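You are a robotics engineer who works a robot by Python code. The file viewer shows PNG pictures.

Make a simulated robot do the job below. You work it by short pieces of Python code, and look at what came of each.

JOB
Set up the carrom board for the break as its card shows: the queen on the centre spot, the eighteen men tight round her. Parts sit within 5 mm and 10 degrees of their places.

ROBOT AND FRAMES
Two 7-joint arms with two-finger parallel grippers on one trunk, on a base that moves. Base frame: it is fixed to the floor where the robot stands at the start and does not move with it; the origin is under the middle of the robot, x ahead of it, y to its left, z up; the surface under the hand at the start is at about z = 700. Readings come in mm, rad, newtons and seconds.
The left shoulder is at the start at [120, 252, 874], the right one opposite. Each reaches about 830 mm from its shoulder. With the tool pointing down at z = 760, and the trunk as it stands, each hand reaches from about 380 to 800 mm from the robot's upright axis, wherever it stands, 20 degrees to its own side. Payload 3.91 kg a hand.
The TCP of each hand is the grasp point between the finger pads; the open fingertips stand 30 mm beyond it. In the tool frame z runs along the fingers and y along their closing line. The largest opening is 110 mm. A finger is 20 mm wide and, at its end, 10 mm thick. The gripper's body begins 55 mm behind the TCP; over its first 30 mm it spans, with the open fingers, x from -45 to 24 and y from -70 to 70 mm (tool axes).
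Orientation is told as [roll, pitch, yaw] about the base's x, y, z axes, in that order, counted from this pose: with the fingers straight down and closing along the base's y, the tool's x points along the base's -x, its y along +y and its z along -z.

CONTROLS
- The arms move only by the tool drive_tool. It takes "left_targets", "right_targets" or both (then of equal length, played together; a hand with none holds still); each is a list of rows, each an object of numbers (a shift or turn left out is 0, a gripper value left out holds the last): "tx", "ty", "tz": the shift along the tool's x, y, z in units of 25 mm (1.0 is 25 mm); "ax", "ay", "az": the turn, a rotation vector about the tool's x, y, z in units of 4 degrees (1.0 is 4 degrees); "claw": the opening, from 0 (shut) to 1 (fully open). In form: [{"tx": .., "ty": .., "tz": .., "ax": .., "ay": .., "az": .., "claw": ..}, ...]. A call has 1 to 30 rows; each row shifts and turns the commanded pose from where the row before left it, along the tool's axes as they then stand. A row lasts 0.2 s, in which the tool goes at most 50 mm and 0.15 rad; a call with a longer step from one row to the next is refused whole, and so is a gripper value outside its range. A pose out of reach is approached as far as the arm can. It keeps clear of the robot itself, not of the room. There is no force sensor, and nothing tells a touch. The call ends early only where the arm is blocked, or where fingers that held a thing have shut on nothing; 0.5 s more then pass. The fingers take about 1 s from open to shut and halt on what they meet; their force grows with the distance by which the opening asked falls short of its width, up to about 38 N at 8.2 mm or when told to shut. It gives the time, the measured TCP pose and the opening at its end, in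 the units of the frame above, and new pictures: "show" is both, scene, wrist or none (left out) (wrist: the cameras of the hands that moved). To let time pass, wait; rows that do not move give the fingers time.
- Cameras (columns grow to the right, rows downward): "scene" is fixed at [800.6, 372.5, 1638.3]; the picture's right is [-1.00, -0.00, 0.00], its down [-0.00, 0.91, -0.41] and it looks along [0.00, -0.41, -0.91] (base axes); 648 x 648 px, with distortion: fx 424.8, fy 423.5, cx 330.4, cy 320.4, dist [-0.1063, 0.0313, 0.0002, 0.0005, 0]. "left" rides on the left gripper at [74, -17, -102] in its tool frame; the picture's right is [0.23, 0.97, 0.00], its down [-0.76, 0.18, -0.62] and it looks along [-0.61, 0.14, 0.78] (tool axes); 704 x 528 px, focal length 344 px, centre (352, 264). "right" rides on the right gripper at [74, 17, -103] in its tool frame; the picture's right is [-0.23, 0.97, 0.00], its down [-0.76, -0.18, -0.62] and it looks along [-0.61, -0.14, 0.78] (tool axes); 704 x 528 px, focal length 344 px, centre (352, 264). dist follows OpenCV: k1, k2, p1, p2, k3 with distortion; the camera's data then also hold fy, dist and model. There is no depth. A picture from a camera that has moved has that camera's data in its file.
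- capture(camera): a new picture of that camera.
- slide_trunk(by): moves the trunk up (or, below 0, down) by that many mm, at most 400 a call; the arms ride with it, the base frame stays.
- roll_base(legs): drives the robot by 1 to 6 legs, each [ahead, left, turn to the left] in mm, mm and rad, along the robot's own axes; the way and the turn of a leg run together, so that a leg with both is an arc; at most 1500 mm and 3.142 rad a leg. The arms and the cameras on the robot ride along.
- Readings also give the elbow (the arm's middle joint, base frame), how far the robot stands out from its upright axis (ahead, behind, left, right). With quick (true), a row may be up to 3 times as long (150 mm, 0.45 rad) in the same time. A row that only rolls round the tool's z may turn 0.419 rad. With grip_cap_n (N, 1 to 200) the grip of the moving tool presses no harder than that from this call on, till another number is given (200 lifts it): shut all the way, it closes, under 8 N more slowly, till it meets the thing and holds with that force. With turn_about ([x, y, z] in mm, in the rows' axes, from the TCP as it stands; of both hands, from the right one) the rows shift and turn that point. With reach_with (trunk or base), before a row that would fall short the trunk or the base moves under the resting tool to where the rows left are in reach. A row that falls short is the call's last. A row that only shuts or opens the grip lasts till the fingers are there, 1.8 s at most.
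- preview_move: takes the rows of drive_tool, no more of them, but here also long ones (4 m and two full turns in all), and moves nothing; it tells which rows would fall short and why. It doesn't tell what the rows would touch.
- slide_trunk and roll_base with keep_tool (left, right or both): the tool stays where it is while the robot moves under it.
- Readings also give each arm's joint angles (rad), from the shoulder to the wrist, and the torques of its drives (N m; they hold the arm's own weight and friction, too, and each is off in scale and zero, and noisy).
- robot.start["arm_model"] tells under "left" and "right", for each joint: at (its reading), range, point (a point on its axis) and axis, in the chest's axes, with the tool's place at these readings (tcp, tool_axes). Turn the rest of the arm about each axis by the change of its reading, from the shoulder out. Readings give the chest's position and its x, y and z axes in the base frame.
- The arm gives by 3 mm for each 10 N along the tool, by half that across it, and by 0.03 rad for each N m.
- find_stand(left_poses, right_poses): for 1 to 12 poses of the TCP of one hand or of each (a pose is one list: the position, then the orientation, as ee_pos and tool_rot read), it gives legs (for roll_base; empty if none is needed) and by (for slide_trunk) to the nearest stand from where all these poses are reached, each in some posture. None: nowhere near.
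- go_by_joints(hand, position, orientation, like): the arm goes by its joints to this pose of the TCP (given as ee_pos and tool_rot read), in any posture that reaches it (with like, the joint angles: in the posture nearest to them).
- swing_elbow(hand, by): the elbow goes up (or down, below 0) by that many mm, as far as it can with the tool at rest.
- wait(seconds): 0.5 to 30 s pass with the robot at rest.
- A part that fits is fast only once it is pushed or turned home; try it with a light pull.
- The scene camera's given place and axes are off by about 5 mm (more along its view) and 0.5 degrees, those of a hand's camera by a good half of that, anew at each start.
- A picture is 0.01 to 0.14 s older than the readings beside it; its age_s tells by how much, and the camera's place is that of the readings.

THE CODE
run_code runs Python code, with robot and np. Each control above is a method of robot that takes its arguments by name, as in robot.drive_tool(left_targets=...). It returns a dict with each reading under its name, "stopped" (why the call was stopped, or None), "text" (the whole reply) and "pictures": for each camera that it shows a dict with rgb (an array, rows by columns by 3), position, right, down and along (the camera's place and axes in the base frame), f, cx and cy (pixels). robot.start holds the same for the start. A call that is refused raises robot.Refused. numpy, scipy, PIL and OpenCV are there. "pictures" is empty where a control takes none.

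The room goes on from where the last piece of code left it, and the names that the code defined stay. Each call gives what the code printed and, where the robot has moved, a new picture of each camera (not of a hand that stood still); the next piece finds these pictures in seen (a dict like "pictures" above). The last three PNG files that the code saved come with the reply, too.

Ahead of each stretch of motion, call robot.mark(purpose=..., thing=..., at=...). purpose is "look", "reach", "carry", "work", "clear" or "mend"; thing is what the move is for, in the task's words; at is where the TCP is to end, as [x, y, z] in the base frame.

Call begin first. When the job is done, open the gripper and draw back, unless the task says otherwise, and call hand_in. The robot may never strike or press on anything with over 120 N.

Request:
begin()

```text
The code runs in /workdir/runs/start0.
time_s: 0.0
left_ee_pos: [496.4, 197.4, 952.5]
left_tool_rot: [0.002, 0.0, 0.0]
left_width: 109.9
left_joint angles: [2.763, 0.675, -1.335, 1.702, 2.025, -2.011, 1.173]
left_joint torques: [14.72, -1.5, 7.64, -0.07, 0.18, 0.15, -0.1]
left_elbow: [364.9, 437.4, 1000.5]
right_ee_pos: [540.0, -175.6, 953.1]
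right_tool_rot: [-0.001, -0.001, 0.0]
right_width: 109.9
right_joint angles: [2.744, 0.56, -1.358, 1.524, 1.946, -2.011, 1.086]
right_joint torques: [12.36, -1.02, 7.78, -1.27, -0.18, -0.08, 0.08]
right_elbow: [387.4, -405.5, 1004.4]
trunk travel left (down, up): [-139.0, 375.0]
robot x, y, heading: [-2.8, -1.4, 0.003]
stands out: [589.0, 323.0, 511.0, 478.0]
chest position: [104.8, 0.6, 886.6]
chest axes: [[0.7357, 0.0, -0.6773], [0.0, 1.0, 0.0], [0.6773, 0.0, 0.7357]]
at 0 s; pictures: scene, right, left
```

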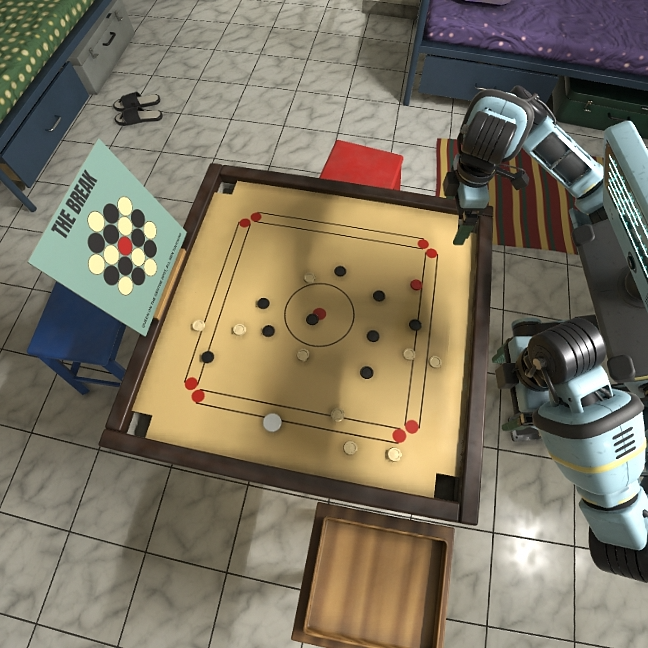

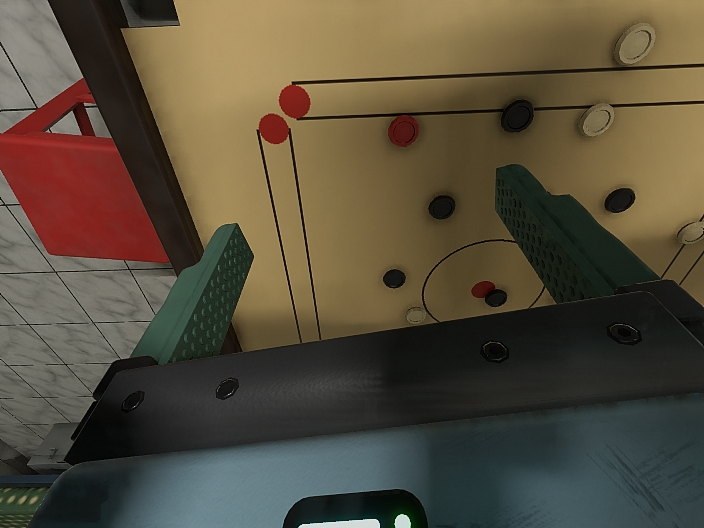

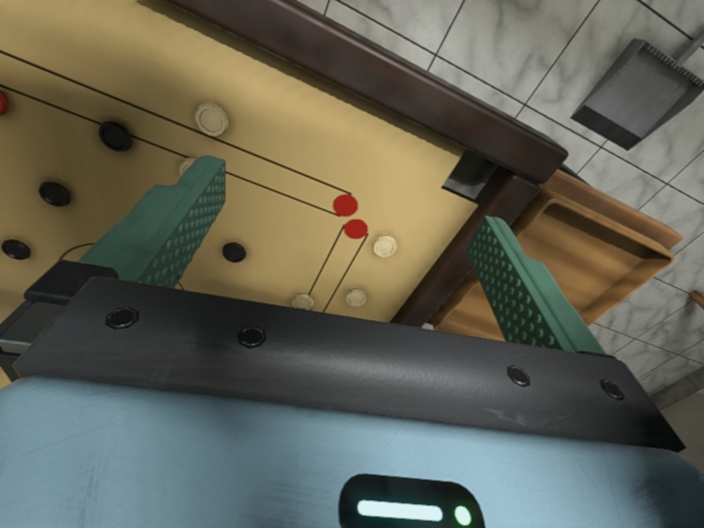

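```python
import cv2, json
from PIL import Image
S=robot.start
print(S.keys())
for k,v in S['pictures'].items():
    print(k,{a:(b if a!='rgb' else b.shape) for a,b in v.items()})
print(json.dumps(S['arm_model'],default=str))
im=S['pictures']['scene']['rgb']
def crop(im,x0,y0,x1,y1,s,name):
    c=cv2.resize(np.ascontiguousarray(im[y0:y1,x0:x1]),None,fx=s,fy=s,interpolation=cv2.INTER_CUBIC)
    Image.fromarray(c).save(name)
crop(im,20,130,200,345,5,'card.png')
crop(im,90,150,510,530,3,'board.png')
```

```text
dict_keys(['stopped', 'text', 'time_s', 'left_ee_pos', 'left_tool_rot', 'left_width', 'left_joint angles', 'left_joint torques', 'left_elbow', 'right_ee_pos', 'right_tool_rot', 'right_width', 'right_joint angles', 'right_joint torques', 'right_elbow', 'trunk travel left (down, up)', 'robot x, y, heading', 'stands out', 'chest position', 'chest axes', 'pictures', 'arm_model'])
scene {'position': array([ 800.6,  372.5, 1638.3]), 'right': array([-1.    , -0.0023,  0.    ]), 'down': array([-0.0021,  0.9131, -0.4078]), 'along': array([ 9.000e-04, -4.078e-01, -9.131e-01]), 'f': 424.8, 'cx': 330.4, 'cy': 320.4, 'fy': 423.5, 'dist': array([-0.1063,  0.0313,  0.0002,  0.0005,  0.    ]), 'model': 'radial', 'age_s': 0.052, 'rgb': (648, 648, 3)}
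right {'position': array([ 465.8, -159.8, 1055.8]), 'right': array([2.267e-01, 9.740e-01, 9.000e-04]), 'down': array([ 0.7616, -0.1778,  0.6231]), 'along': array([ 0.6071, -0.1405, -0.7821]), 'f': 344.2, 'cx': 352.0, 'cy': 264.0, 'age_s': 0.018, 'rgb': (528, 704, 3)}
left {'position': array([ 424.3,  180. , 1054.9]), 'right': array([-2.279e-01,  9.737e-01, -3.000e-04]), 'down': array([0.7617, 0.1784, 0.623 ]), 'along': array([ 0.6066,  0.1418, -0.7823]), 'f': 344.2, 'cx': 352.0, 'cy': 264.0, 'age_s': 0.036, 'rgb': (528, 704, 3)}
{"left": {"at": [2.76321, 0.67579, -1.33588, 1.70187, 2.02545, -2.0101, 1.17286], "range": [[-1.15192, 2.96706], [-0.40143, 2.56563], [-2.56563, 2.56563], [0.03491, 2.51327], [-2.86234, 2.86234], [-2.00713, 2.00713], [-3.00197, 3.00197]], "point": [[20.0, 182.0, 0.0], [20.0, 252.0, 0.0], [48.8, 314.4, 72.4], [116.2, 437.4, 260.8], [121.9, 371.0, 339.1], [115.8, 196.8, 454.2], [153.0, 196.8, 413.7]], "axis": [[0.0, -1.0, 0.0], [-0.9293, 0.0, 0.3694], [-0.2882, -0.6255, -0.7251], [0.9575, -0.1816, -0.224], [0.0293, 0.8341, -0.5508], [-0.6782, -0.3882, -0.624], [-0.677, -0.0001, 0.7359]], "slides": [false, false, false, false, false, false, false], "tcp": [244.4, 196.8, 314.3], "tool_axes": [[-0.7359, -0.0008, -0.677], [-0.0006, 1.0, -0.0005], [0.677, 0.0001, -0.7359]]}, "right": {"at": [2.74401, 0.56095, -1.35717, 1.5228, 1.94552, -2.0101, 1.08629], "range": [[-1.15192, 2.96706], [-0.40143, 2.56563], [-2.56563, 2.56563], [0.03491, 2.51327], [-2.86234, 2.86234], [-2.00713, 2.00713], [-3.00197, 3.00197]], "point": [[20.0, -182.0, 0.0], [20.0, -252.0, 0.0], [52.7, -305.1, 77.9], [129.3, -404.2, 276.7], [141.3, -342.6, 358.0], [145.8, -175.2, 483.0], [183.1, -175.3, 442.6]], "axis": [[0.0, -1.0, 0.0], [0.922, 0.0, -0.3873], [0.3279, -0.5319, 0.7807], [-0.9447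, -0.1795, 0.2745], [0.0217, 0.8011, 0.5982], [0.6503, -0.4657, 0.6002], [0.6781, -0.0003, -0.735]], "slides": [false, false, false, false, false, false, false], "tcp": [274.6, -175.3, 343.4], "tool_axes": [[-0.735, -0.0001, -0.6781], [0.0002, 1.0, -0.0003], [0.6781, -0.0003, -0.735]]}}
at 0 s; pictures: card.png, board.png
```

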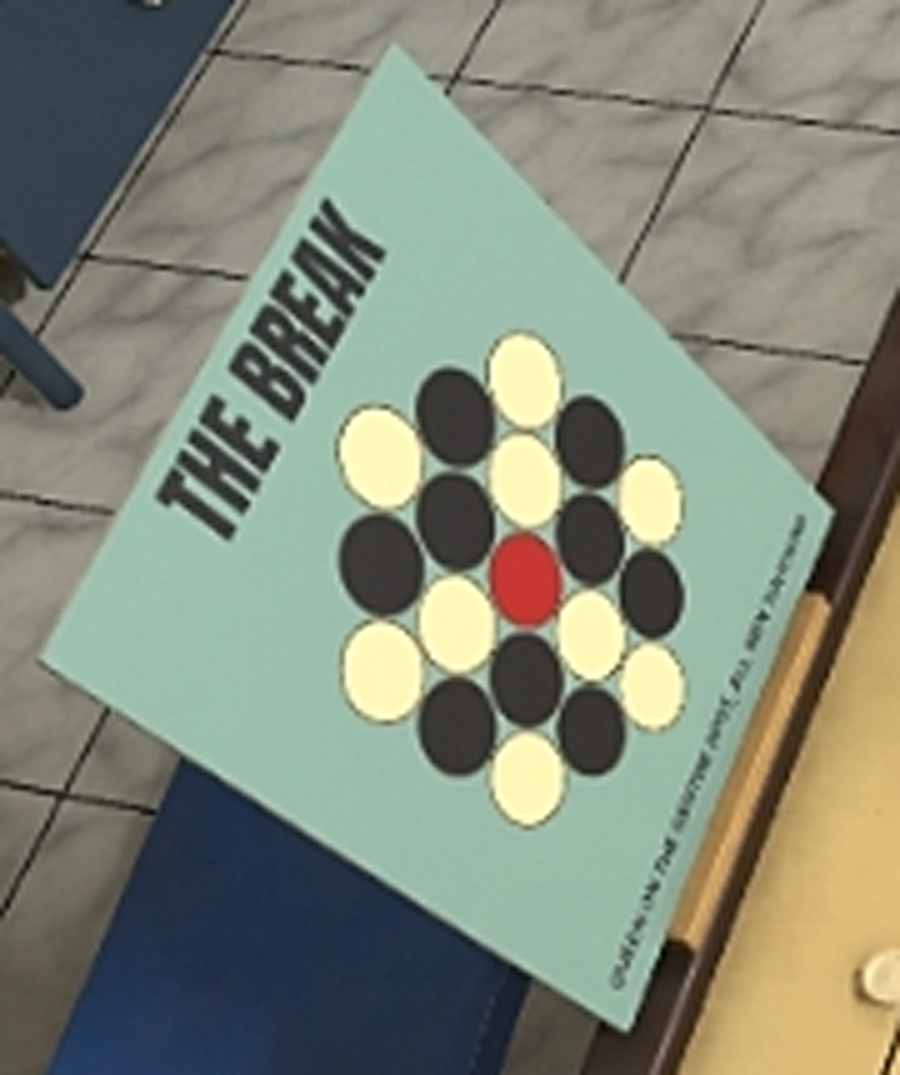

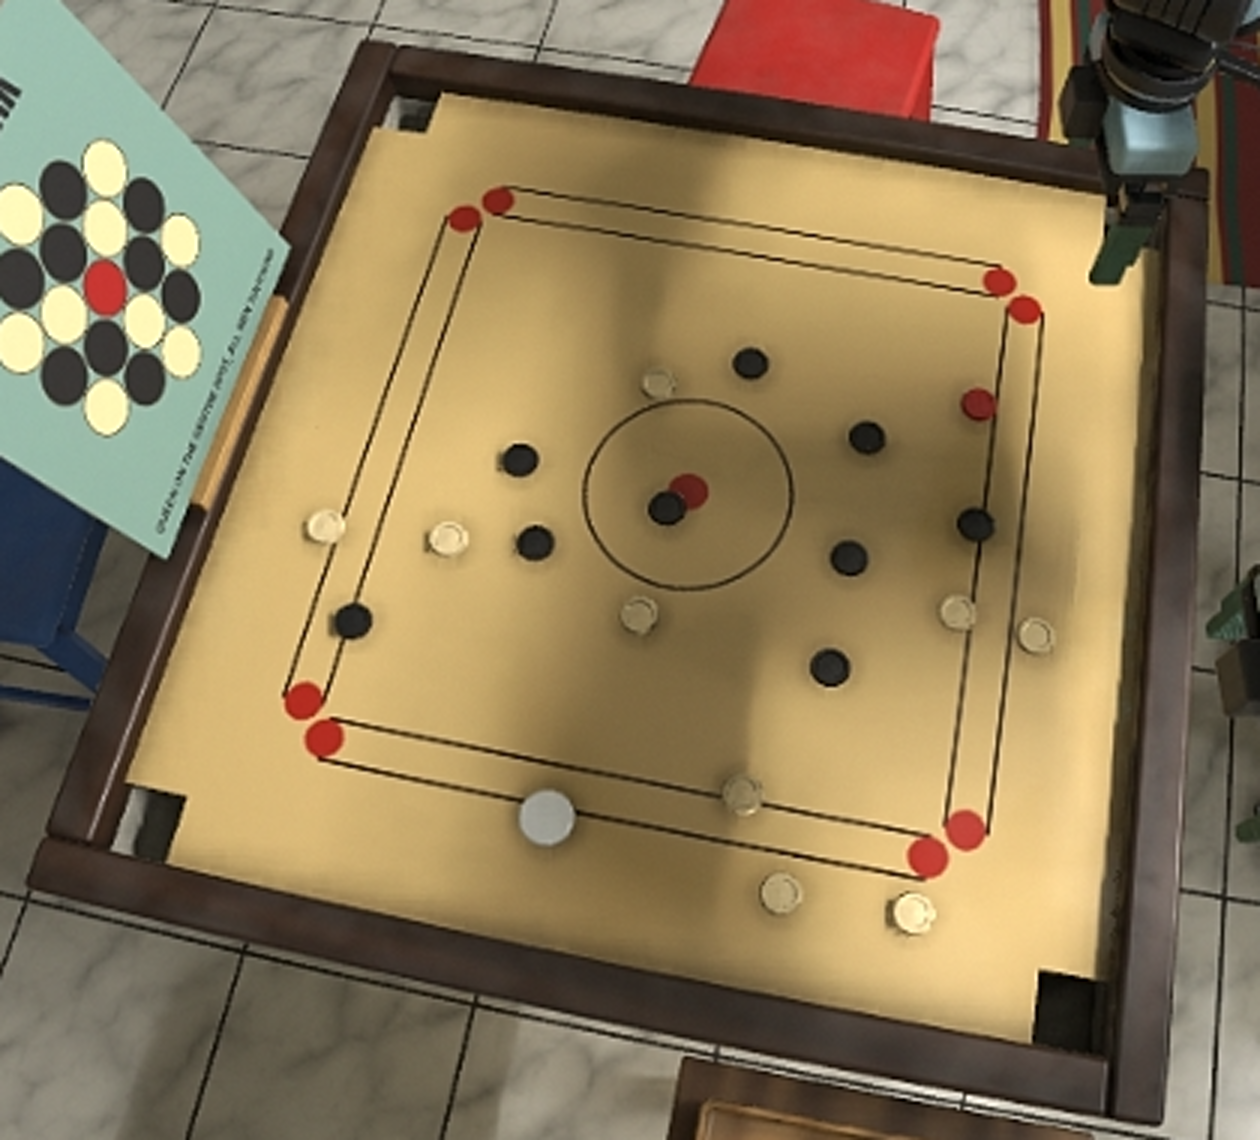

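```python
caps=[robot.capture(camera='scene') for i in range(12)]
print(caps[0].keys(), caps[-1]['text'])
avg=np.mean([c['pictures']['scene']['rgb'].astype(float) for c in caps],0)
scene0=dict(caps[0]['pictures']['scene']); scene0['rgb']=avg
def K(c): return np.array([[c['f'],0,c['cx']],[0,c.get('fy',c['f']),c['cy']],[0,0,1.]])
def D(c): return np.array(c.get('dist',np.zeros(5)),float)
def undist(c,px):
    return cv2.undistortPointsIter(np.array(px,float).reshape(-1,1,2),K(c),D(c),None,None,(3,100,1e-10)).reshape(-1,2)
def distort(c,n):
    n=np.asarray(n,float).reshape(-1,2)
    x,y=n[:,0],n[:,1];k1,k2,p1,p2,k3=D(c);r2=x*x+y*y
    f=1+k1*r2+k2*r2**2+k3*r2**3
    xd=x*f+2*p1*x*y+p2*(r2+2*x*x); yd=y*f+p1*(r2+2*y*y)+2*p2*x*y
    return np.c_[xd*c['f']+c['cx'],yd*c.get('fy',c['f'])+c['cy']]
cc=np.array([[40,660],[394,42],[836,513],[628,1034]])/5+[20,130]-0.4
n=undist(scene0,cc)
W,H=1200,1200
Hm=cv2.getPerspectiveTransform(np.float32([[0,0],[W,0],[W,H],[0,H]]),np.float32(n))
g=np.stack(np.meshgrid(np.arange(W),np.arange(H)),-1).reshape(-1,1,2).astype(np.float32)
p=distort(scene0,cv2.perspectiveTransform(g,Hm)).reshape(H,W,2).astype(np.float32)
out=cv2.remap(avg.astype(np.float32),p[...,0],p[...,1],cv2.INTER_LANCZOS4)
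Image.fromarray(np.clip(out,0,255).astype(np.uint8)).save('card.png')
```

```text
dict_keys(['stopped', 'text', 'taken', 'pictures']) taken
at 0 s; pictures: card.png
```

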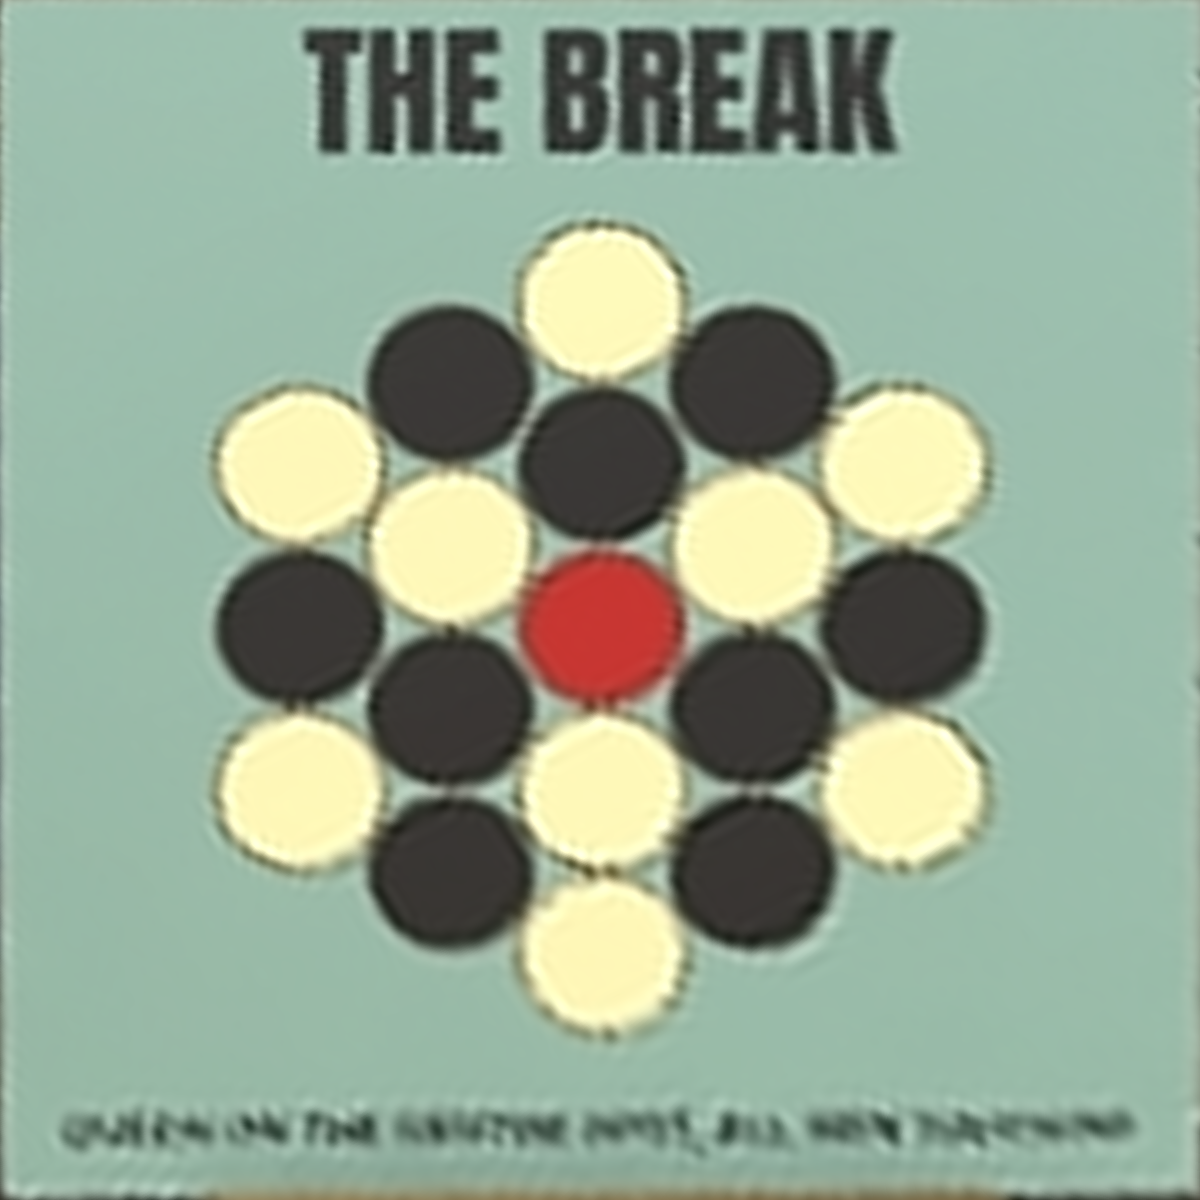

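```python
def Rc(c):
    R=np.c_[c['right'],c['down'],c['along']]
    u,s,vt=np.linalg.svd(R); return u@vt
def rays(c,px):
    n=undist(c,px); d=np.c_[n,np.ones(len(n))]@Rc(c).T
    return d/np.linalg.norm(d,axis=1,keepdims=True)
def onz(c,px,z):
    d=rays(c,px); p=np.array(c['position']); t=(z-p[2])/d[:,2]
    return p+d*t[:,None]
def proj(c,P):
    q=(np.asarray(P,float).reshape(-1,3)-c['position'])@Rc(c)
    return distort(c,q[:,:2]/q[:,2:])
def tri(obs):
    A=np.zeros((3,3));b=np.zeros(3)
    for c,px in obs:
        d=rays(c,px)[0];M=np.eye(3)-np.outer(d,d);A+=M;b+=M@c['position']
    P=np.linalg.solve(A,b)
    return P,[np.round(proj(c,P)[0]-px,1) for c,px in obs]
def ortho(c,x0,x1,y0,y1,z,s):
    # picture up = +x, left = +y
    xs=x1-(np.arange(int((x1-x0)*s)))/s; ys=y1-(np.arange(int((y1-y0)*s)))/s
    X,Y=np.meshgrid(xs,ys,indexing='ij')
    p=proj(c,np.c_[X.ravel(),Y.ravel(),np.full(X.size,z)]).reshape(X.shape+(2,)).astype(np.float32)
    return cv2.remap(np.asarray(c['rgb']).astype(np.float32),p[...,0],p[...,1],cv2.INTER_CUBIC)
def save(a,n): Image.fromarray(np.clip(a,0,255).astype(np.uint8)).save(n)
def cap(name,n=6):
    cs=[robot.capture(camera=name)['pictures'][name] for i in range(n)]
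    c=dict(cs[-1]); c['rgb']=np.mean([k['rgb'].astype(np.float32) for k in cs],0); return c
right0=cap('right');left0=cap('left')
sp=lambda x,y:np.array([(x+.5)/3-.5+90,(y+.5)/3-.5+150])
print(tri([(scene0,sp(999,281)),(right0,[273.5,128.5])]))
print(tri([(scene0,sp(1024,309)),(right0,[294.5,101])]))
print(tri([(scene0,sp(689,491)),(right0,[483,289.5])]))
print(tri([(scene0,sp(965,830)),(left0,[345,205])]))
print(tri([(scene0,sp(928,857)),(left0,[355.5,229])]))
print(tri([(scene0,sp(1036,635)),(left0,[211,118]),(right0,[636,43])]))
print(tri([(left0,[211,118]),(right0,[636,43])]))
print(tri([(scene0,sp(975,524)),(left0,[115,135]),(right0,[517,115])]))
save(ortho(scene0,400,1300,-520,420,700,1.3),'o1.png')
save(ortho(right0,400,1000,-450,250,700,1.6),'o2.png')
save(ortho(left0,400,1000,-250,420,700,1.6),'o3.png')
```

```text
(array([ 556.07346858, -263.50751095,  705.69451689]), [array([1. , 1.5]), array([-2.6,  4.2])])
(array([ 536.70750634, -234.26429301,  706.80424587]), [array([1.2, 1.3]), array([-2.4,  4.6])])
(array([826.10881507, -59.08260168, 705.9208613 ]), [array([0.9, 1.3]), array([-1.8,  2.2])])
(array([620.73108626, 212.42220055, 695.28986713]), [array([0.9, 2.1]), array([-4.1,  0.7])])
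(array([649.37192126, 232.094113  , 696.92637584]), [array([0.9, 2.1]), array([-3.9,  0.7])])
(array([554.9943739 ,  65.83439597, 707.11897923]), [array([1.9, 2.3]), array([-3.7,  4.8]), array([-4.5,  0. ])])
(array([552.96962109,  69.16892046, 706.39785237]), [array([0.1, 3.3]), array([-0.2, -3.8])])
(array([594.74379462, -29.0191078 , 703.86005557]), [array([1.8, 2.2]), array([-2.4,  4.4]), array([-4.5,  0.7])])
at 0 s; pictures: o1.png, o2.png, o3.png
```

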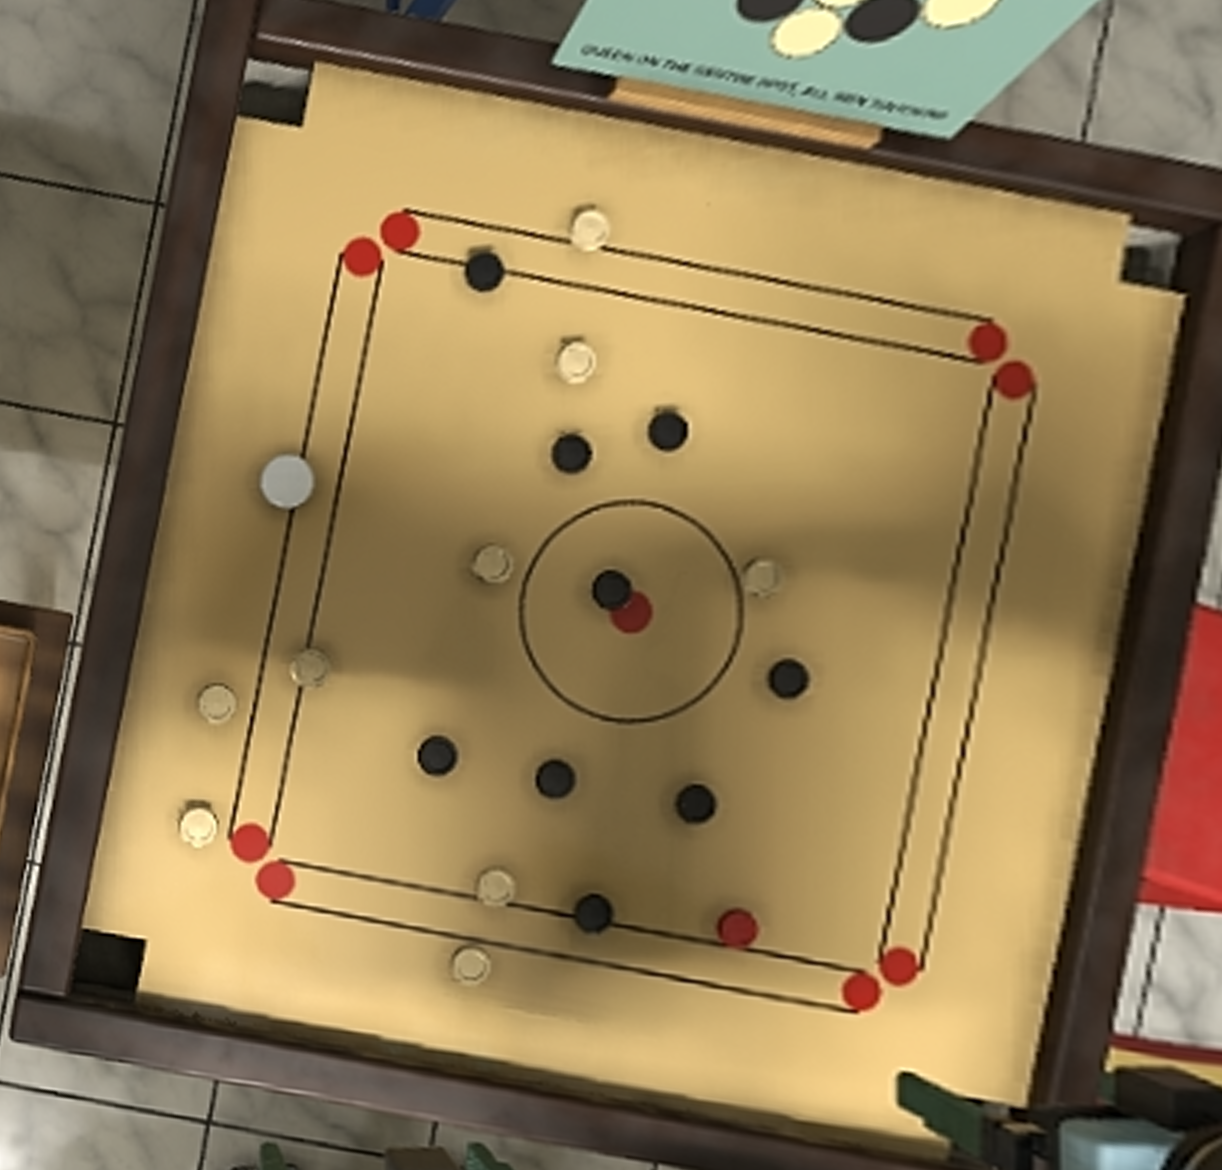

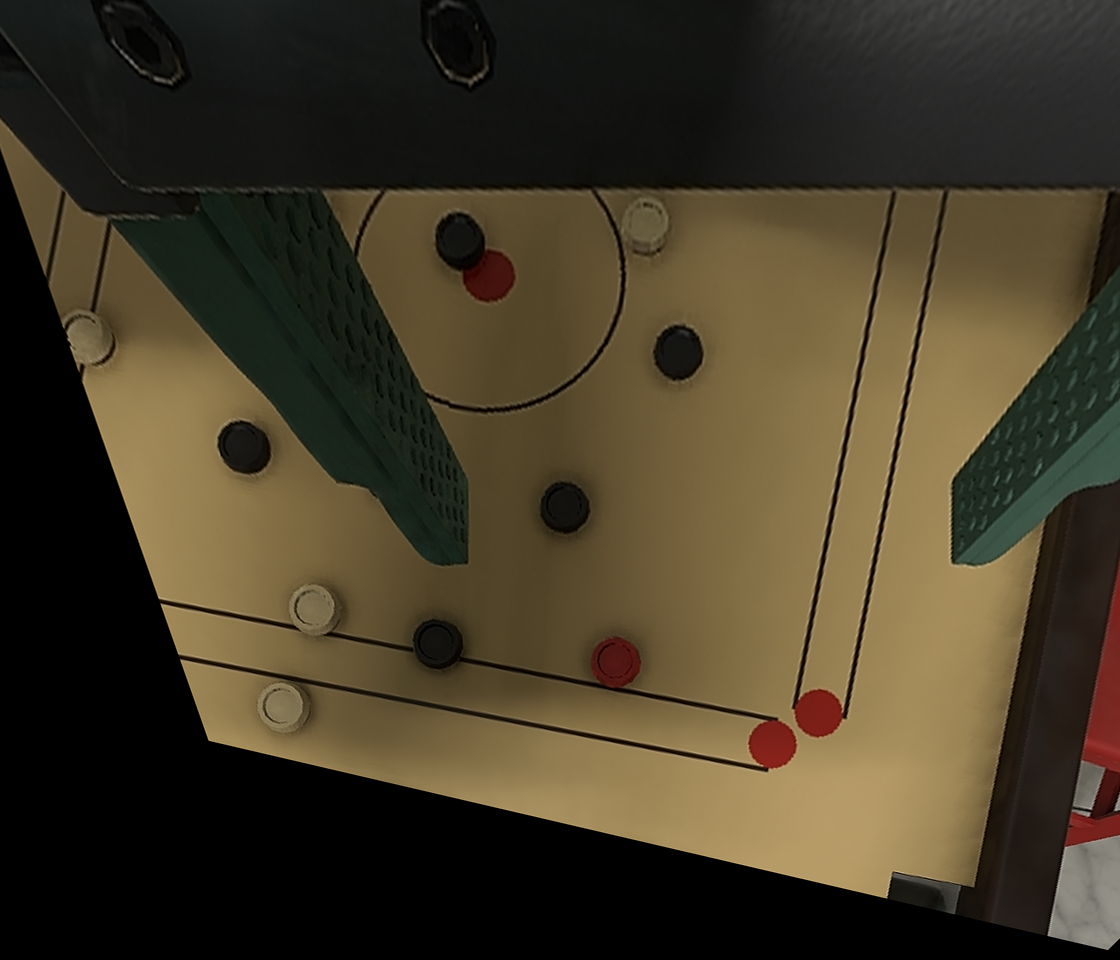

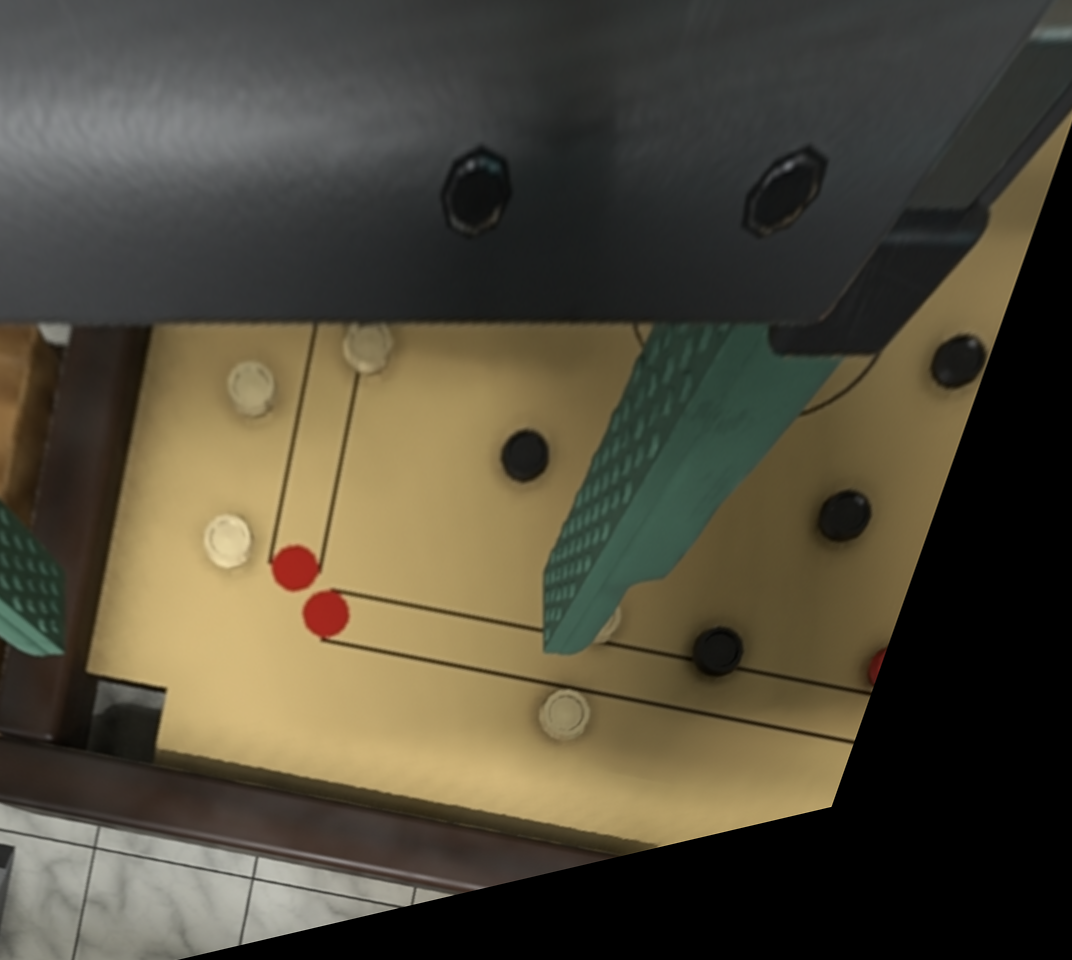

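```python
crop(scene0['rgb'].astype(np.uint8),420,60,648,620,2.2,'a.png')
crop(right0['rgb'].astype(np.uint8),0,0,704,400,2,'b.png')
crop(left0['rgb'].astype(np.uint8),0,0,704,400,2,'c.png')
for z in (0,100,200,300,400):
    print(z,onz(scene0,[[574,232],[573,275],[603,375],[590,545],[605,570]],z).round(0).tolist())
print('dustpan',onz(left0,[[572,117],[633,148],[634,40],[700,82]],0).round(0))
for poses in ([[830,-66,732,0,0,0]],[[900,-66,732,0,0,0]],[[1124,-34,732,0,0,0]],[[1124,-34,732,0,0,0],[1092,48,732,0,0,0],[830,-66,732,0,0,0]],[[1109,-34,732,0,-0.5,0]]):
    for h in('left_poses','right_poses'):
        print(h,poses,robot.find_stand(**{h:poses})['text'])
```

```text
0 [[-379.0, -834.0, 0.0], [-313.0, -591.0, -0.0], [-332.0, -112.0, 0.0], [-132.0, 525.0, 0.0], [-170.0, 608.0, 0.0]]
100 [[-307.0, -760.0, 100.0], [-245.0, -532.0, 100.0], [-263.0, -83.0, 100.0], [-75.0, 515.0, 100.0], [-111.0, 593.0, 100.0]]
200 [[-235.0, -687.0, 200.0], [-177.0, -474.0, 200.0], [-194.0, -53.0, 200.0], [-18.0, 506.0, 200.0], [-52.0, 579.0, 200.0]]
300 [[-163.0, -613.0, 300.0], [-109.0, -415.0, 300.0], [-124.0, -24.0, 300.0], [39.0, 497.0, 300.0], [8.0, 565.0, 300.0]]
400 [[-91.0, -539.0, 400.0], [-41.0, -356.0, 400.0], [-55.0, 6.0, 400.0], [96.0, 487.0, 400.0], [67.0, 550.0, 400.0]]
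dustpan [[ 561.  872.    0.]
 [ 598. 1112.    0.]
 [ 357.  911.    0.]
 [ 399. 1159.    0.]]
left_poses [[830, -66, 732, 0, 0, 0]] legs: [[225.0, 0.0, 0.0], [0.0, 0.0, -0.262]]
by: 0.0
right_poses [[830, -66, 732, 0, 0, 0]] legs: [[225.0, 75.0, 0.0]]
by: 0.0
left_poses [[900, -66, 732, 0, 0, 0]] legs: [[225.0, 0.0, 0.0], [0.0, 0.0, -0.524]]
by: 0.0
right_poses [[900, -66, 732, 0, 0, 0]] legs: [[225.0, 75.0, 0.0], [0.0, 0.0, 0.262]]
by: 0.0
left_poses [[1124, -34, 732, 0, 0, 0]] legs: [[1200.0, -750.0, 0.0]]
by: 0.0
right_poses [[1124, -34, 732, 0, 0, 0]] legs: [[1200.0, 525.0, 0.0]]
by: 0.0
left_poses [[1124, -34, 732, 0, 0, 0], [1092, 48, 732, 0, 0, 0], [830, -66, 732, 0, 0, 0]] legs: [[300.0, 0.0, 0.0], [0.0, 0.0, -1.047]]
by: 200.0
right_poses [[1124, -34, 732, 0, 0, 0], [1092, 48, 732, 0, 0, 0], [830, -66, 732, 0, 0, 0]] legs: [[1200.0, 525.0, 0.0], [0.0, 0.0, -0.262]]
by: 0.0
left_poses [[1109, -34, 732, 0, -0.5, 0]] legs: [[300.0, 0.0, 0.0], [0.0, 0.0, -1.047]]
by: 200.0
right_poses [[1109, -34, 732, 0, -0.5, 0]] legs: [[300.0, 150.0, 0.0], [0.0, 0.0, 0.524]]
by: 100.0
at 0 s; pictures: scene, a.png, b.png, c.png
```

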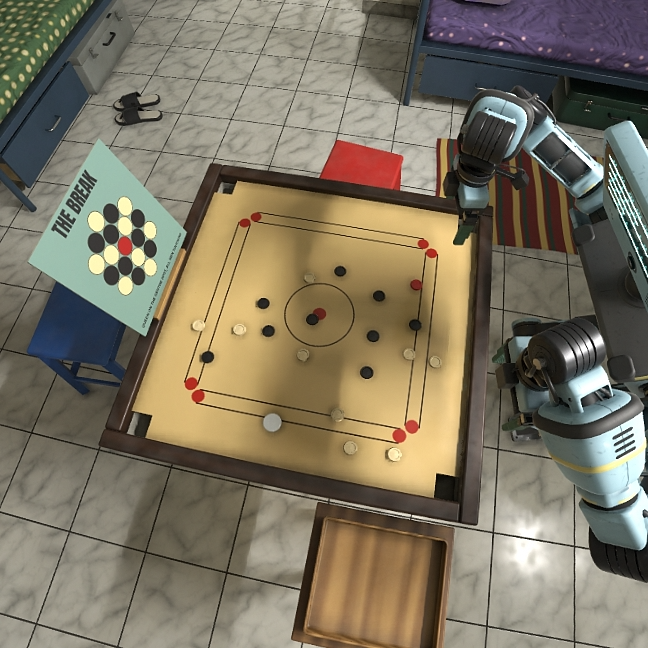

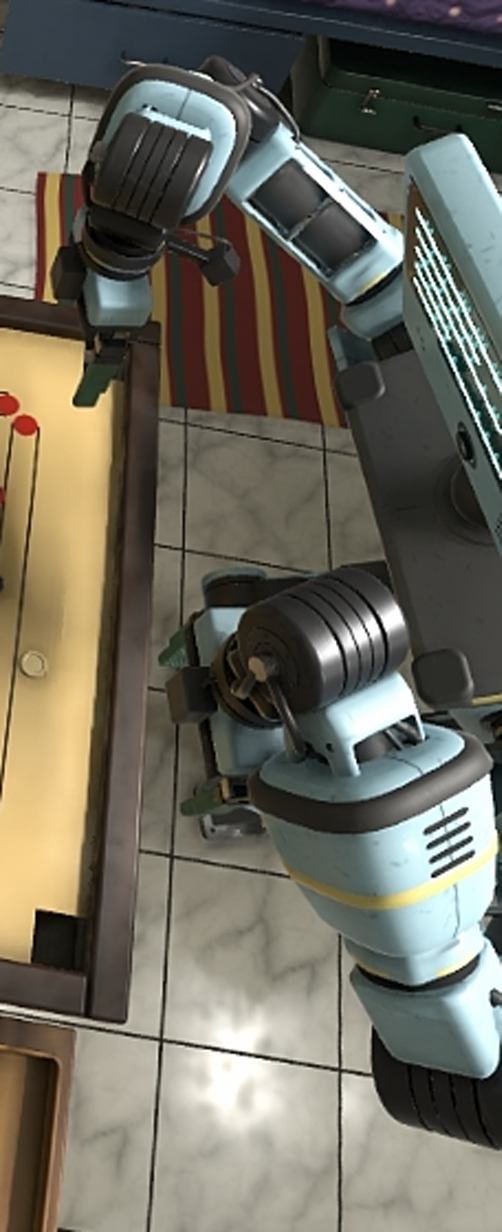

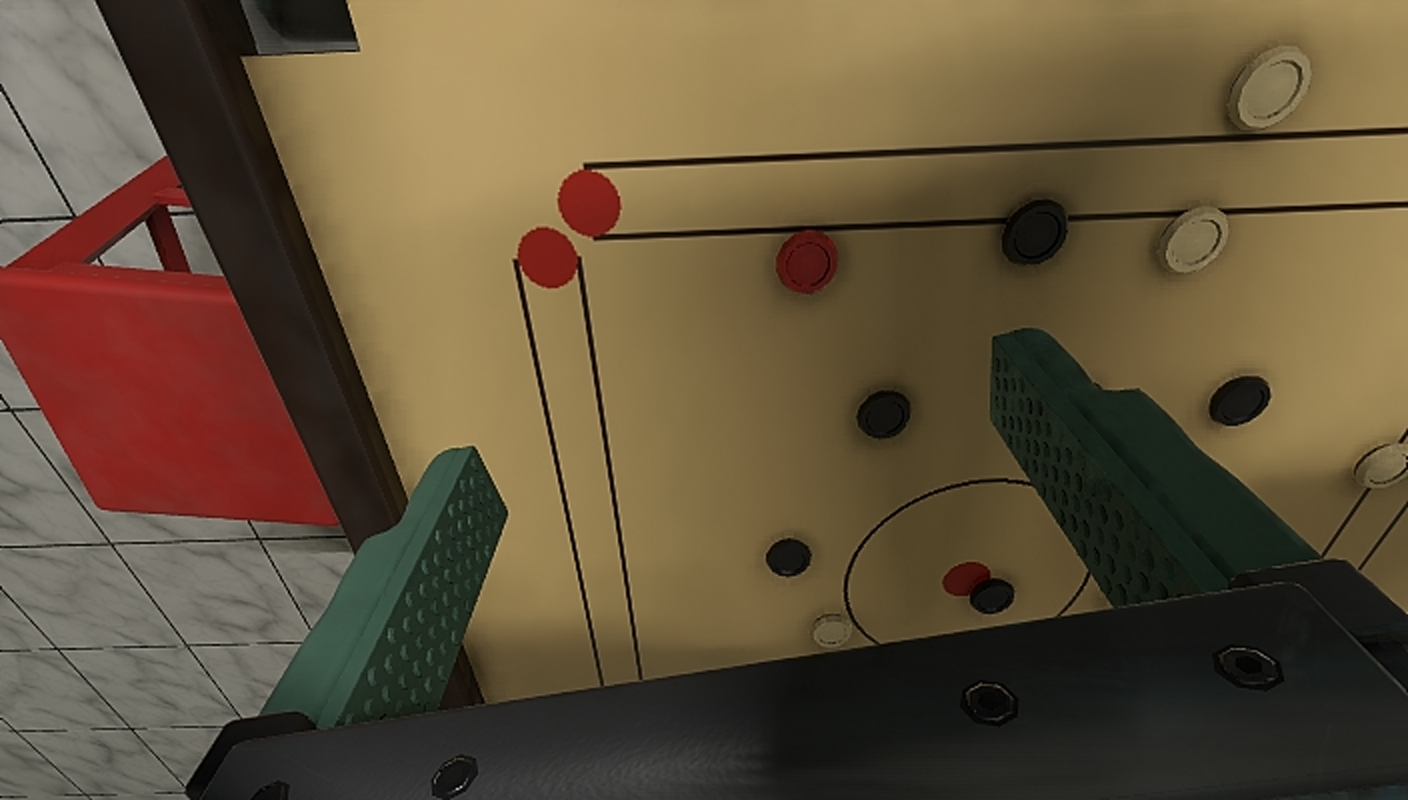

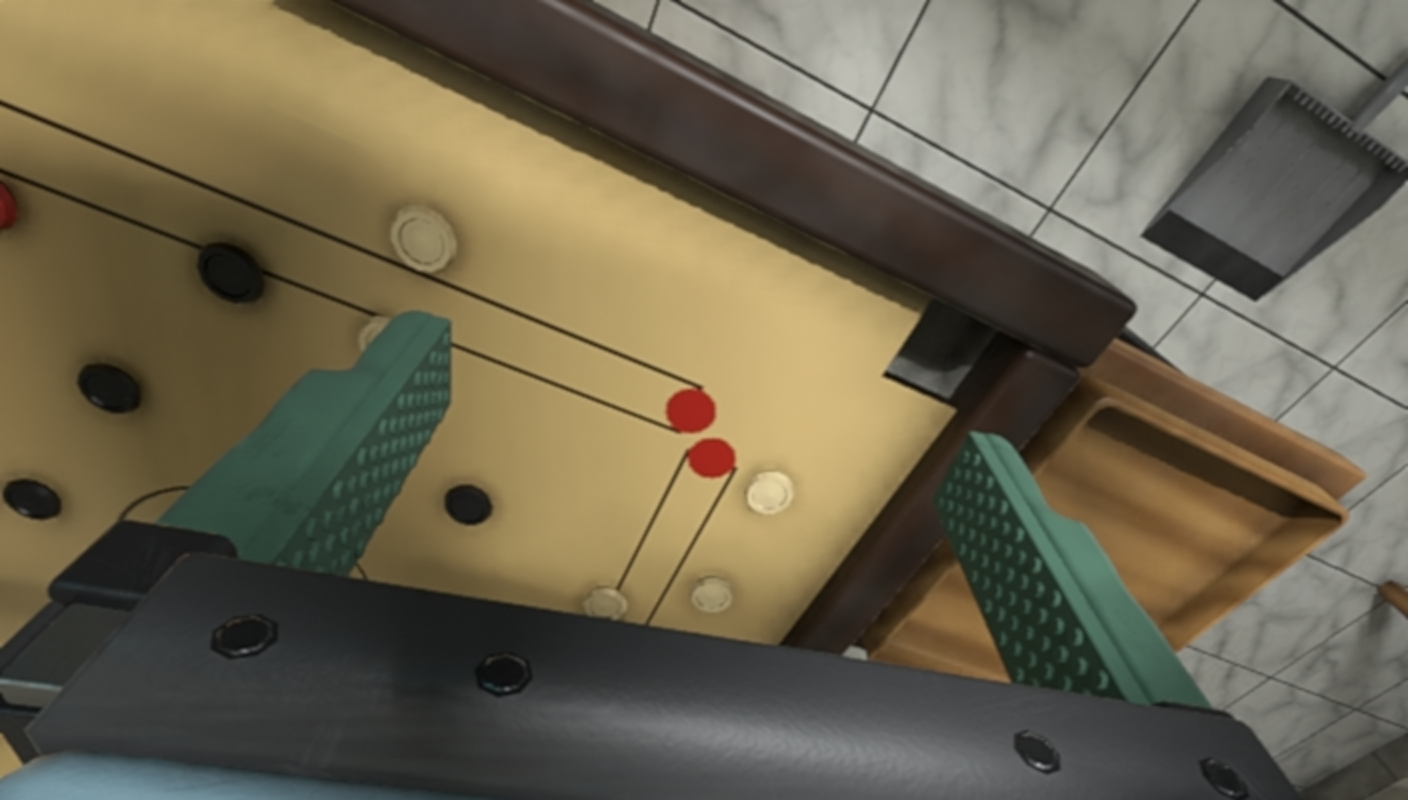

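```python
from scipy.optimize import least_squares
from scipy.spatial.transform import Rotation as Rot
from scipy.ndimage import map_coordinates, gaussian_filter1d
def samp(c,px):
    px=np.asarray(px); im=np.asarray(c['rgb'],np.float32)
    return np.stack([map_coordinates(im[...,k],[px[...,1],px[...,0]],order=1,mode='constant',cval=np.nan) for k in range(3)],-1)
def radial(c,xy,z,rs,n=72):
    a=np.arange(n)*2*np.pi/n
    P=np.stack([xy[0]+np.cos(a)[:,None]*rs,xy[1]+np.sin(a)[:,None]*rs,np.full((n,len(rs)),z)],-1)
    return a,samp(c,proj(c,P.reshape(-1,3)).reshape(n,len(rs),2))
def fitc(pts,x0,r0,fix=False,fs=0.3):
    f=lambda p:np.linalg.norm(pts-p[:2],axis=1)-(r0 if fix else p[2])
    s=least_squares(f,[x0[0],x0[1]]+([] if fix else [r0]),loss='cauchy',f_scale=fs)
    return s.x[:2],(r0 if fix else s.x[2]),s.fun
def blob(c,xy,z,r0,w=5,it=3,mode='edge'):
    xy=np.array(xy,float)
    for i in range(it):
        rs=np.arange(r0-w,r0+w,0.1); a,v=radial(c,xy,z,rs)
        sig=np.linalg.norm(np.r_[xy,z]-c['position'])/c['f']/0.1*0.5
        if mode=='edge': g=np.linalg.norm(gaussian_filter1d(v,sig,axis=1,order=1,mode='nearest'),axis=2)
        else: g=-gaussian_filter1d(v.sum(2),sig,axis=1,mode='nearest')
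        ok=~np.isnan(g).any(1); k=np.argmax(np.nan_to_num(g),1); ok&=(k>1)&(k<len(rs)-2)
        pts=(xy+np.c_[np.cos(a),np.sin(a)]*rs[k][:,None])[ok]
        xy,r,res=fitc(pts,xy,r0)
    return xy,r,np.median(np.abs(res))
o=lambda px,py:np.array([1300-py/1.3,420-px/1.3])
marks0={'FL_f':o(400,231),'FL_l':o(362,257),'FR_f':o(987,341),'FR_r':o(1013,379),'NR_r':o(899,966),'NR_n':o(861,992),'NL_n':o(275,880),'NL_l':o(249,842)}
mk={}
for k,v in marks0.items():
    xy,r,e=blob(scene0,v,700,15); mk[k]=proj(scene0,np.r_[xy,700])[0]; print(k,xy.round(1),round(r,2),round(e,2))
xy,r,e=blob(scene0,o(631,611),700,85,mode='line');print('circle',xy,r,e); mk['C']=proj(scene0,np.r_[xy,700])[0]
pcs0={'Q':o(737,928),'b_c':o(611,589),'b_far':o(484,271),'b_f1':o(571,453),'b_f2':o(667,430),'b_r':o(788,678),'b_nl':o(436,755),'b_n':o(554,778),'b_nr':o(695,803),'b_nn':o(593,913),
'w_far':o(589,229),'w_f':o(576,361),'w_l':o(492,564),'w_r':o(763,579),'w_l1':o(309,667),'w_l2':o(217,703),'w_l3':o(198,826),'w_n':o(495,887),'w_nn':o(470,966),'striker':o(287,481)}
ppx={}
for k,v in pcs0.items():
    xy,r,e=blob(scene0,v,700,20 if k=='striker' else 15,w=4); ppx[k]=proj(scene0,np.r_[xy,700])[0]; print(k,v.round(1),xy.round(1),round(r,2),round(e,2))
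crop(right0['rgb'].astype(np.uint8),370,10,680,160,5,'a.png')
```

```text
FL_f [1122.2  112.7] 14.98 0.22
FL_l [1102.7  141.6] 14.89 0.2
FR_f [1037.  -339.8] 14.83 0.3
FR_r [1008.1 -359.6] 14.79 0.3
NR_r [ 556.8 -271.4] 14.78 0.29
NR_n [ 537.4 -242.4] 14.83 0.35
NL_n [623.2 208.4] 14.85 0.25
NL_l [651.9 227.9] 14.97 0.23
circle [829.63587384 -65.15816253] 84.21122770249691 0.21076882758465132
Q [ 586.2 -146.9] [ 586.  -146.7] 15.65 0.3
b_c [846.9 -50. ] [846.5 -50.1] 15.31 0.29
b_far [1091.5   47.7] [1091.3   47.7] 15.3 0.3
b_f1 [951.5 -19.2] [951.2 -19.2] 15.37 0.25
b_f2 [969.2 -93.1] [968.5 -93.4] 15.35 0.24
b_r [ 778.5 -186.2] [ 778.1 -186.1] 15.42 0.22
b_nl [719.2  84.6] [718.9  83.9] 15.37 0.18
b_n [701.5  -6.2] [700.9  -6.8] 15.25 0.17
b_nr [ 682.3 -114.6] [ 681.7 -114.8] 15.39 0.17
b_nn [597.7 -36.2] [597.5 -35.9] 15.27 0.23
w_far [1123.8  -33.1] [1122.7  -33.7] 15.14 0.36
w_f [1022.3  -23.1] [1021.9  -24.1] 14.37 0.51
w_l [866.2  41.5] [866.1  40.8] 13.61 0.67
w_r [ 854.6 -166.9] [ 855.2 -166.3] 13.05 0.54
w_l1 [786.9 182.3] [786.4 181.7] 14.51 0.87
w_l2 [759.2 253.1] [758.7 253.1] 13.8 0.21
w_l3 [664.6 267.7] [663.7 267.6] 14.12 0.42
w_n [617.7  39.2] [616.7  38.3] 13.7 0.35
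w_nn [556.9  58.5] [556.1  57.7] 14.07 0.3
striker [930.  199.2] [929.9 199.4] 19.94 0.16
at 0 s; pictures: a.png
```

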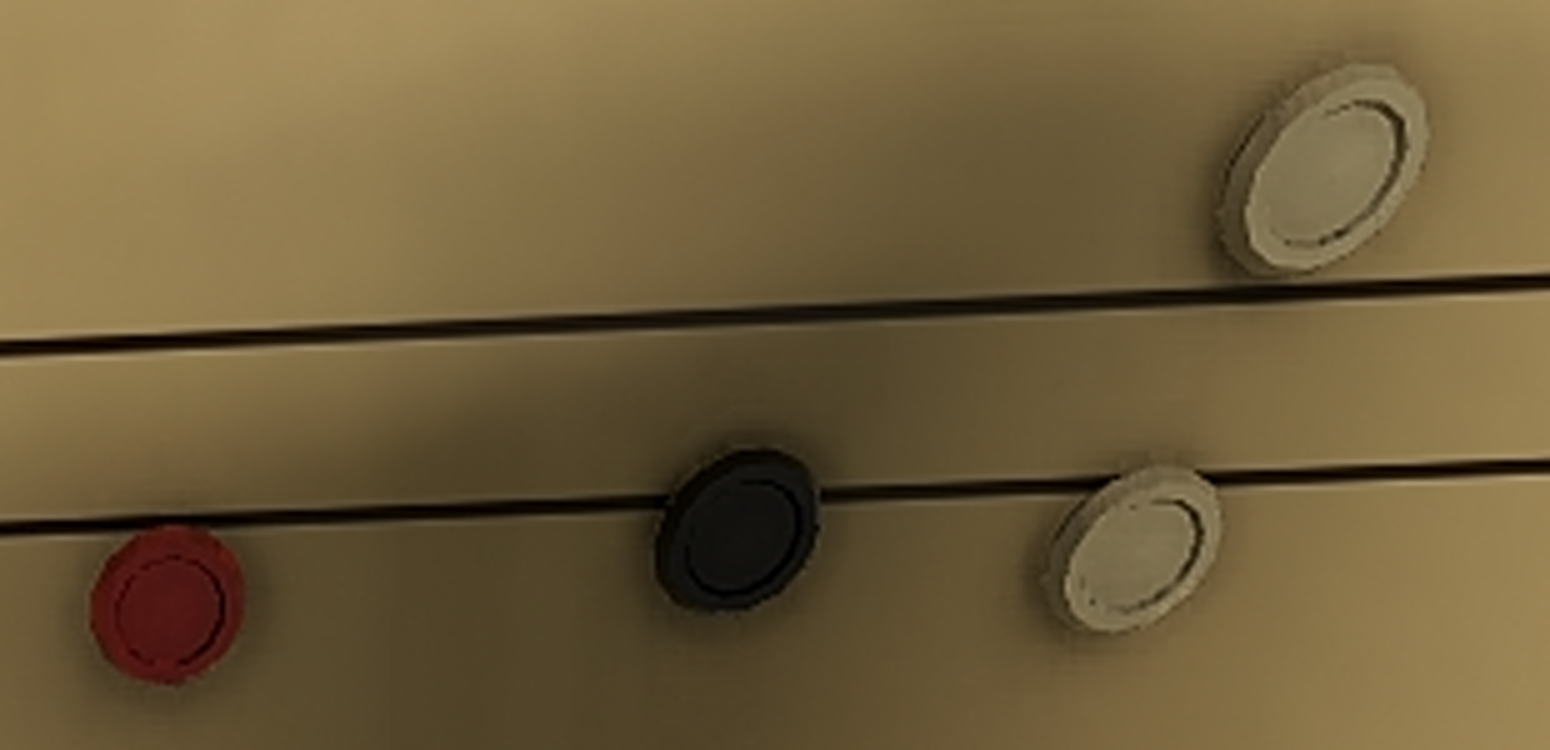

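```python
import time
C0=np.array([829.7,-65.4]);TH=np.radians(-10.7)
def R2(a): return np.array([[np.cos(a),-np.sin(a)],[np.sin(a),np.cos(a)]])
uv2xy=lambda u,v:C0+R2(TH)@[u,v]
xy2uv=lambda p:R2(-TH)@(np.asarray(p)[:2]-C0)
t=time.time()
for u,v in [(100,0),(150,0),(180,77),(210,80),(237,160),(250,80),(265,86),(283,86),(200,-50),(230,-50),(260,-50)]:
    p=uv2xy(u,v)
    r=robot.find_stand(right_poses=[[p[0],p[1],735,0,0,-0.187]])
    L=r.get('legs')
    if L:
        pos=np.sum([l[:2] for l in L],0);h=sum(l[2] for l in L)
        print((u,v),L,r['by'],'uv',xy2uv(pos).round(0),'rel',round(np.degrees(h-TH)),'shoulder',xy2uv(pos+R2(h)@[120,-252]).round(0))
    else: print(u,v,r['text'])
print(time.time()-t)
print('side table',[onz(scene0,[[318,503],[453,528],[443,647]],z).round(0).tolist() for z in (450,600)])
print('wheels',[onz(scene0,[[512,325],[510,438],[503,400]],z).round(0).tolist() for z in (0,100,200)])
def Rtool(rpy): return Rot.from_euler('xyz',rpy).as_matrix()@np.diag([-1.,1,-1])
Rt=Rtool(S['right_tool_rot']);pt=np.array(S['right_ee_pos'])
print(Rt.T@(right0['position']-pt), Rt.T@Rc(right0))
print(proj(right0,pt+np.array([[10,-55,30],[-10,-55,30],[10,55,30],[-10,55,30]])@Rt.T))
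crop(right0['rgb'].astype(np.uint8),190,205,280,295,10,'a.png');crop(right0['rgb'].astype(np.uint8),480,150,570,240,10,'b.png')
```

```text
(100, 0) [[300.0, 0.0, 0.0], [0.0, 0.0, 0.262]] 100.0 uv [-533.  -34.] rel 26 shoulder [-315. -209.]
(150, 0) [[300.0, 150.0, 0.0], [0.0, 0.0, 0.524]] 100.0 uv [-560.  113.] rel 41 shoulder [-305.    1.]
(180, 77) [[300.0, 150.0, 0.0], [0.0, 0.0, 0.524]] 100.0 uv [-560.  113.] rel 41 shoulder [-305.    1.]
(210, 80) [[300.0, 150.0, 0.0], [0.0, 0.0, 0.524]] 100.0 uv [-560.  113.] rel 41 shoulder [-305.    1.]
(237, 160) [[300.0, 150.0, 0.0], [0.0, 0.0, 1.047]] 200.0 uv [-560.  113.] rel 71 shoulder [-283.  143.]
(250, 80) [[300.0, 150.0, 0.0], [0.0, 0.0, 0.524]] 100.0 uv [-560.  113.] rel 41 shoulder [-305.    1.]
(265, 86) [[1200.0, 525.0, 0.0]] 0.0 uv [254. 649.] rel 11 shoulder [419. 424.]
(283, 86) [[1200.0, 525.0, 0.0]] 0.0 uv [254. 649.] rel 11 shoulder [419. 424.]
(200, -50) [[300.0, 150.0, 0.0], [0.0, 0.0, 0.524]] 100.0 uv [-560.  113.] rel 41 shoulder [-305.    1.]
(230, -50) [[300.0, 150.0, 0.0], [0.0, 0.0, 0.524]] 100.0 uv [-560.  113.] rel 41 shoulder [-305.    1.]
(260, -50) [[300.0, 150.0, 0.0], [0.0, 0.0, 0.524]] 100.0 uv [-560.  113.] rel 41 shoulder [-305.    1.]
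6.784404993057251
side table [[[833.0, 366.0, 450.0], [484.0, 430.0, 450.0], [531.0, 698.0, 450.0]], [[829.0, 366.0, 600.0], [524.0, 423.0, 600.0], [565.0, 657.0, 600.0]]]
wheels [[[25.0, -339.0, 0.0], [111.0, 136.0, 0.0], [116.0, -14.0, 0.0]], [[72.0, -296.0, 100.0], [153.0, 150.0, 100.0], [158.0, 10.0, 100.0]], [[119.0, -252.0, 200.0], [195.0, 165.0, 200.0], [200.0, 34.0, 200.0]]]
[  74.09726292   15.69721797 -102.78989725] [[-0.22665444 -0.76224951 -0.6063031 ]
 [ 0.97397381 -0.17844822 -0.13975422]
 [-0.00166612 -0.62219926  0.78285715]]
[[229.03646764 216.3301369 ]
 [247.54923951 251.67308936]
 [483.80611602 161.79363691]
 [483.55185249 205.1970048 ]]
at 0 s; pictures: scene, a.png, b.png
```

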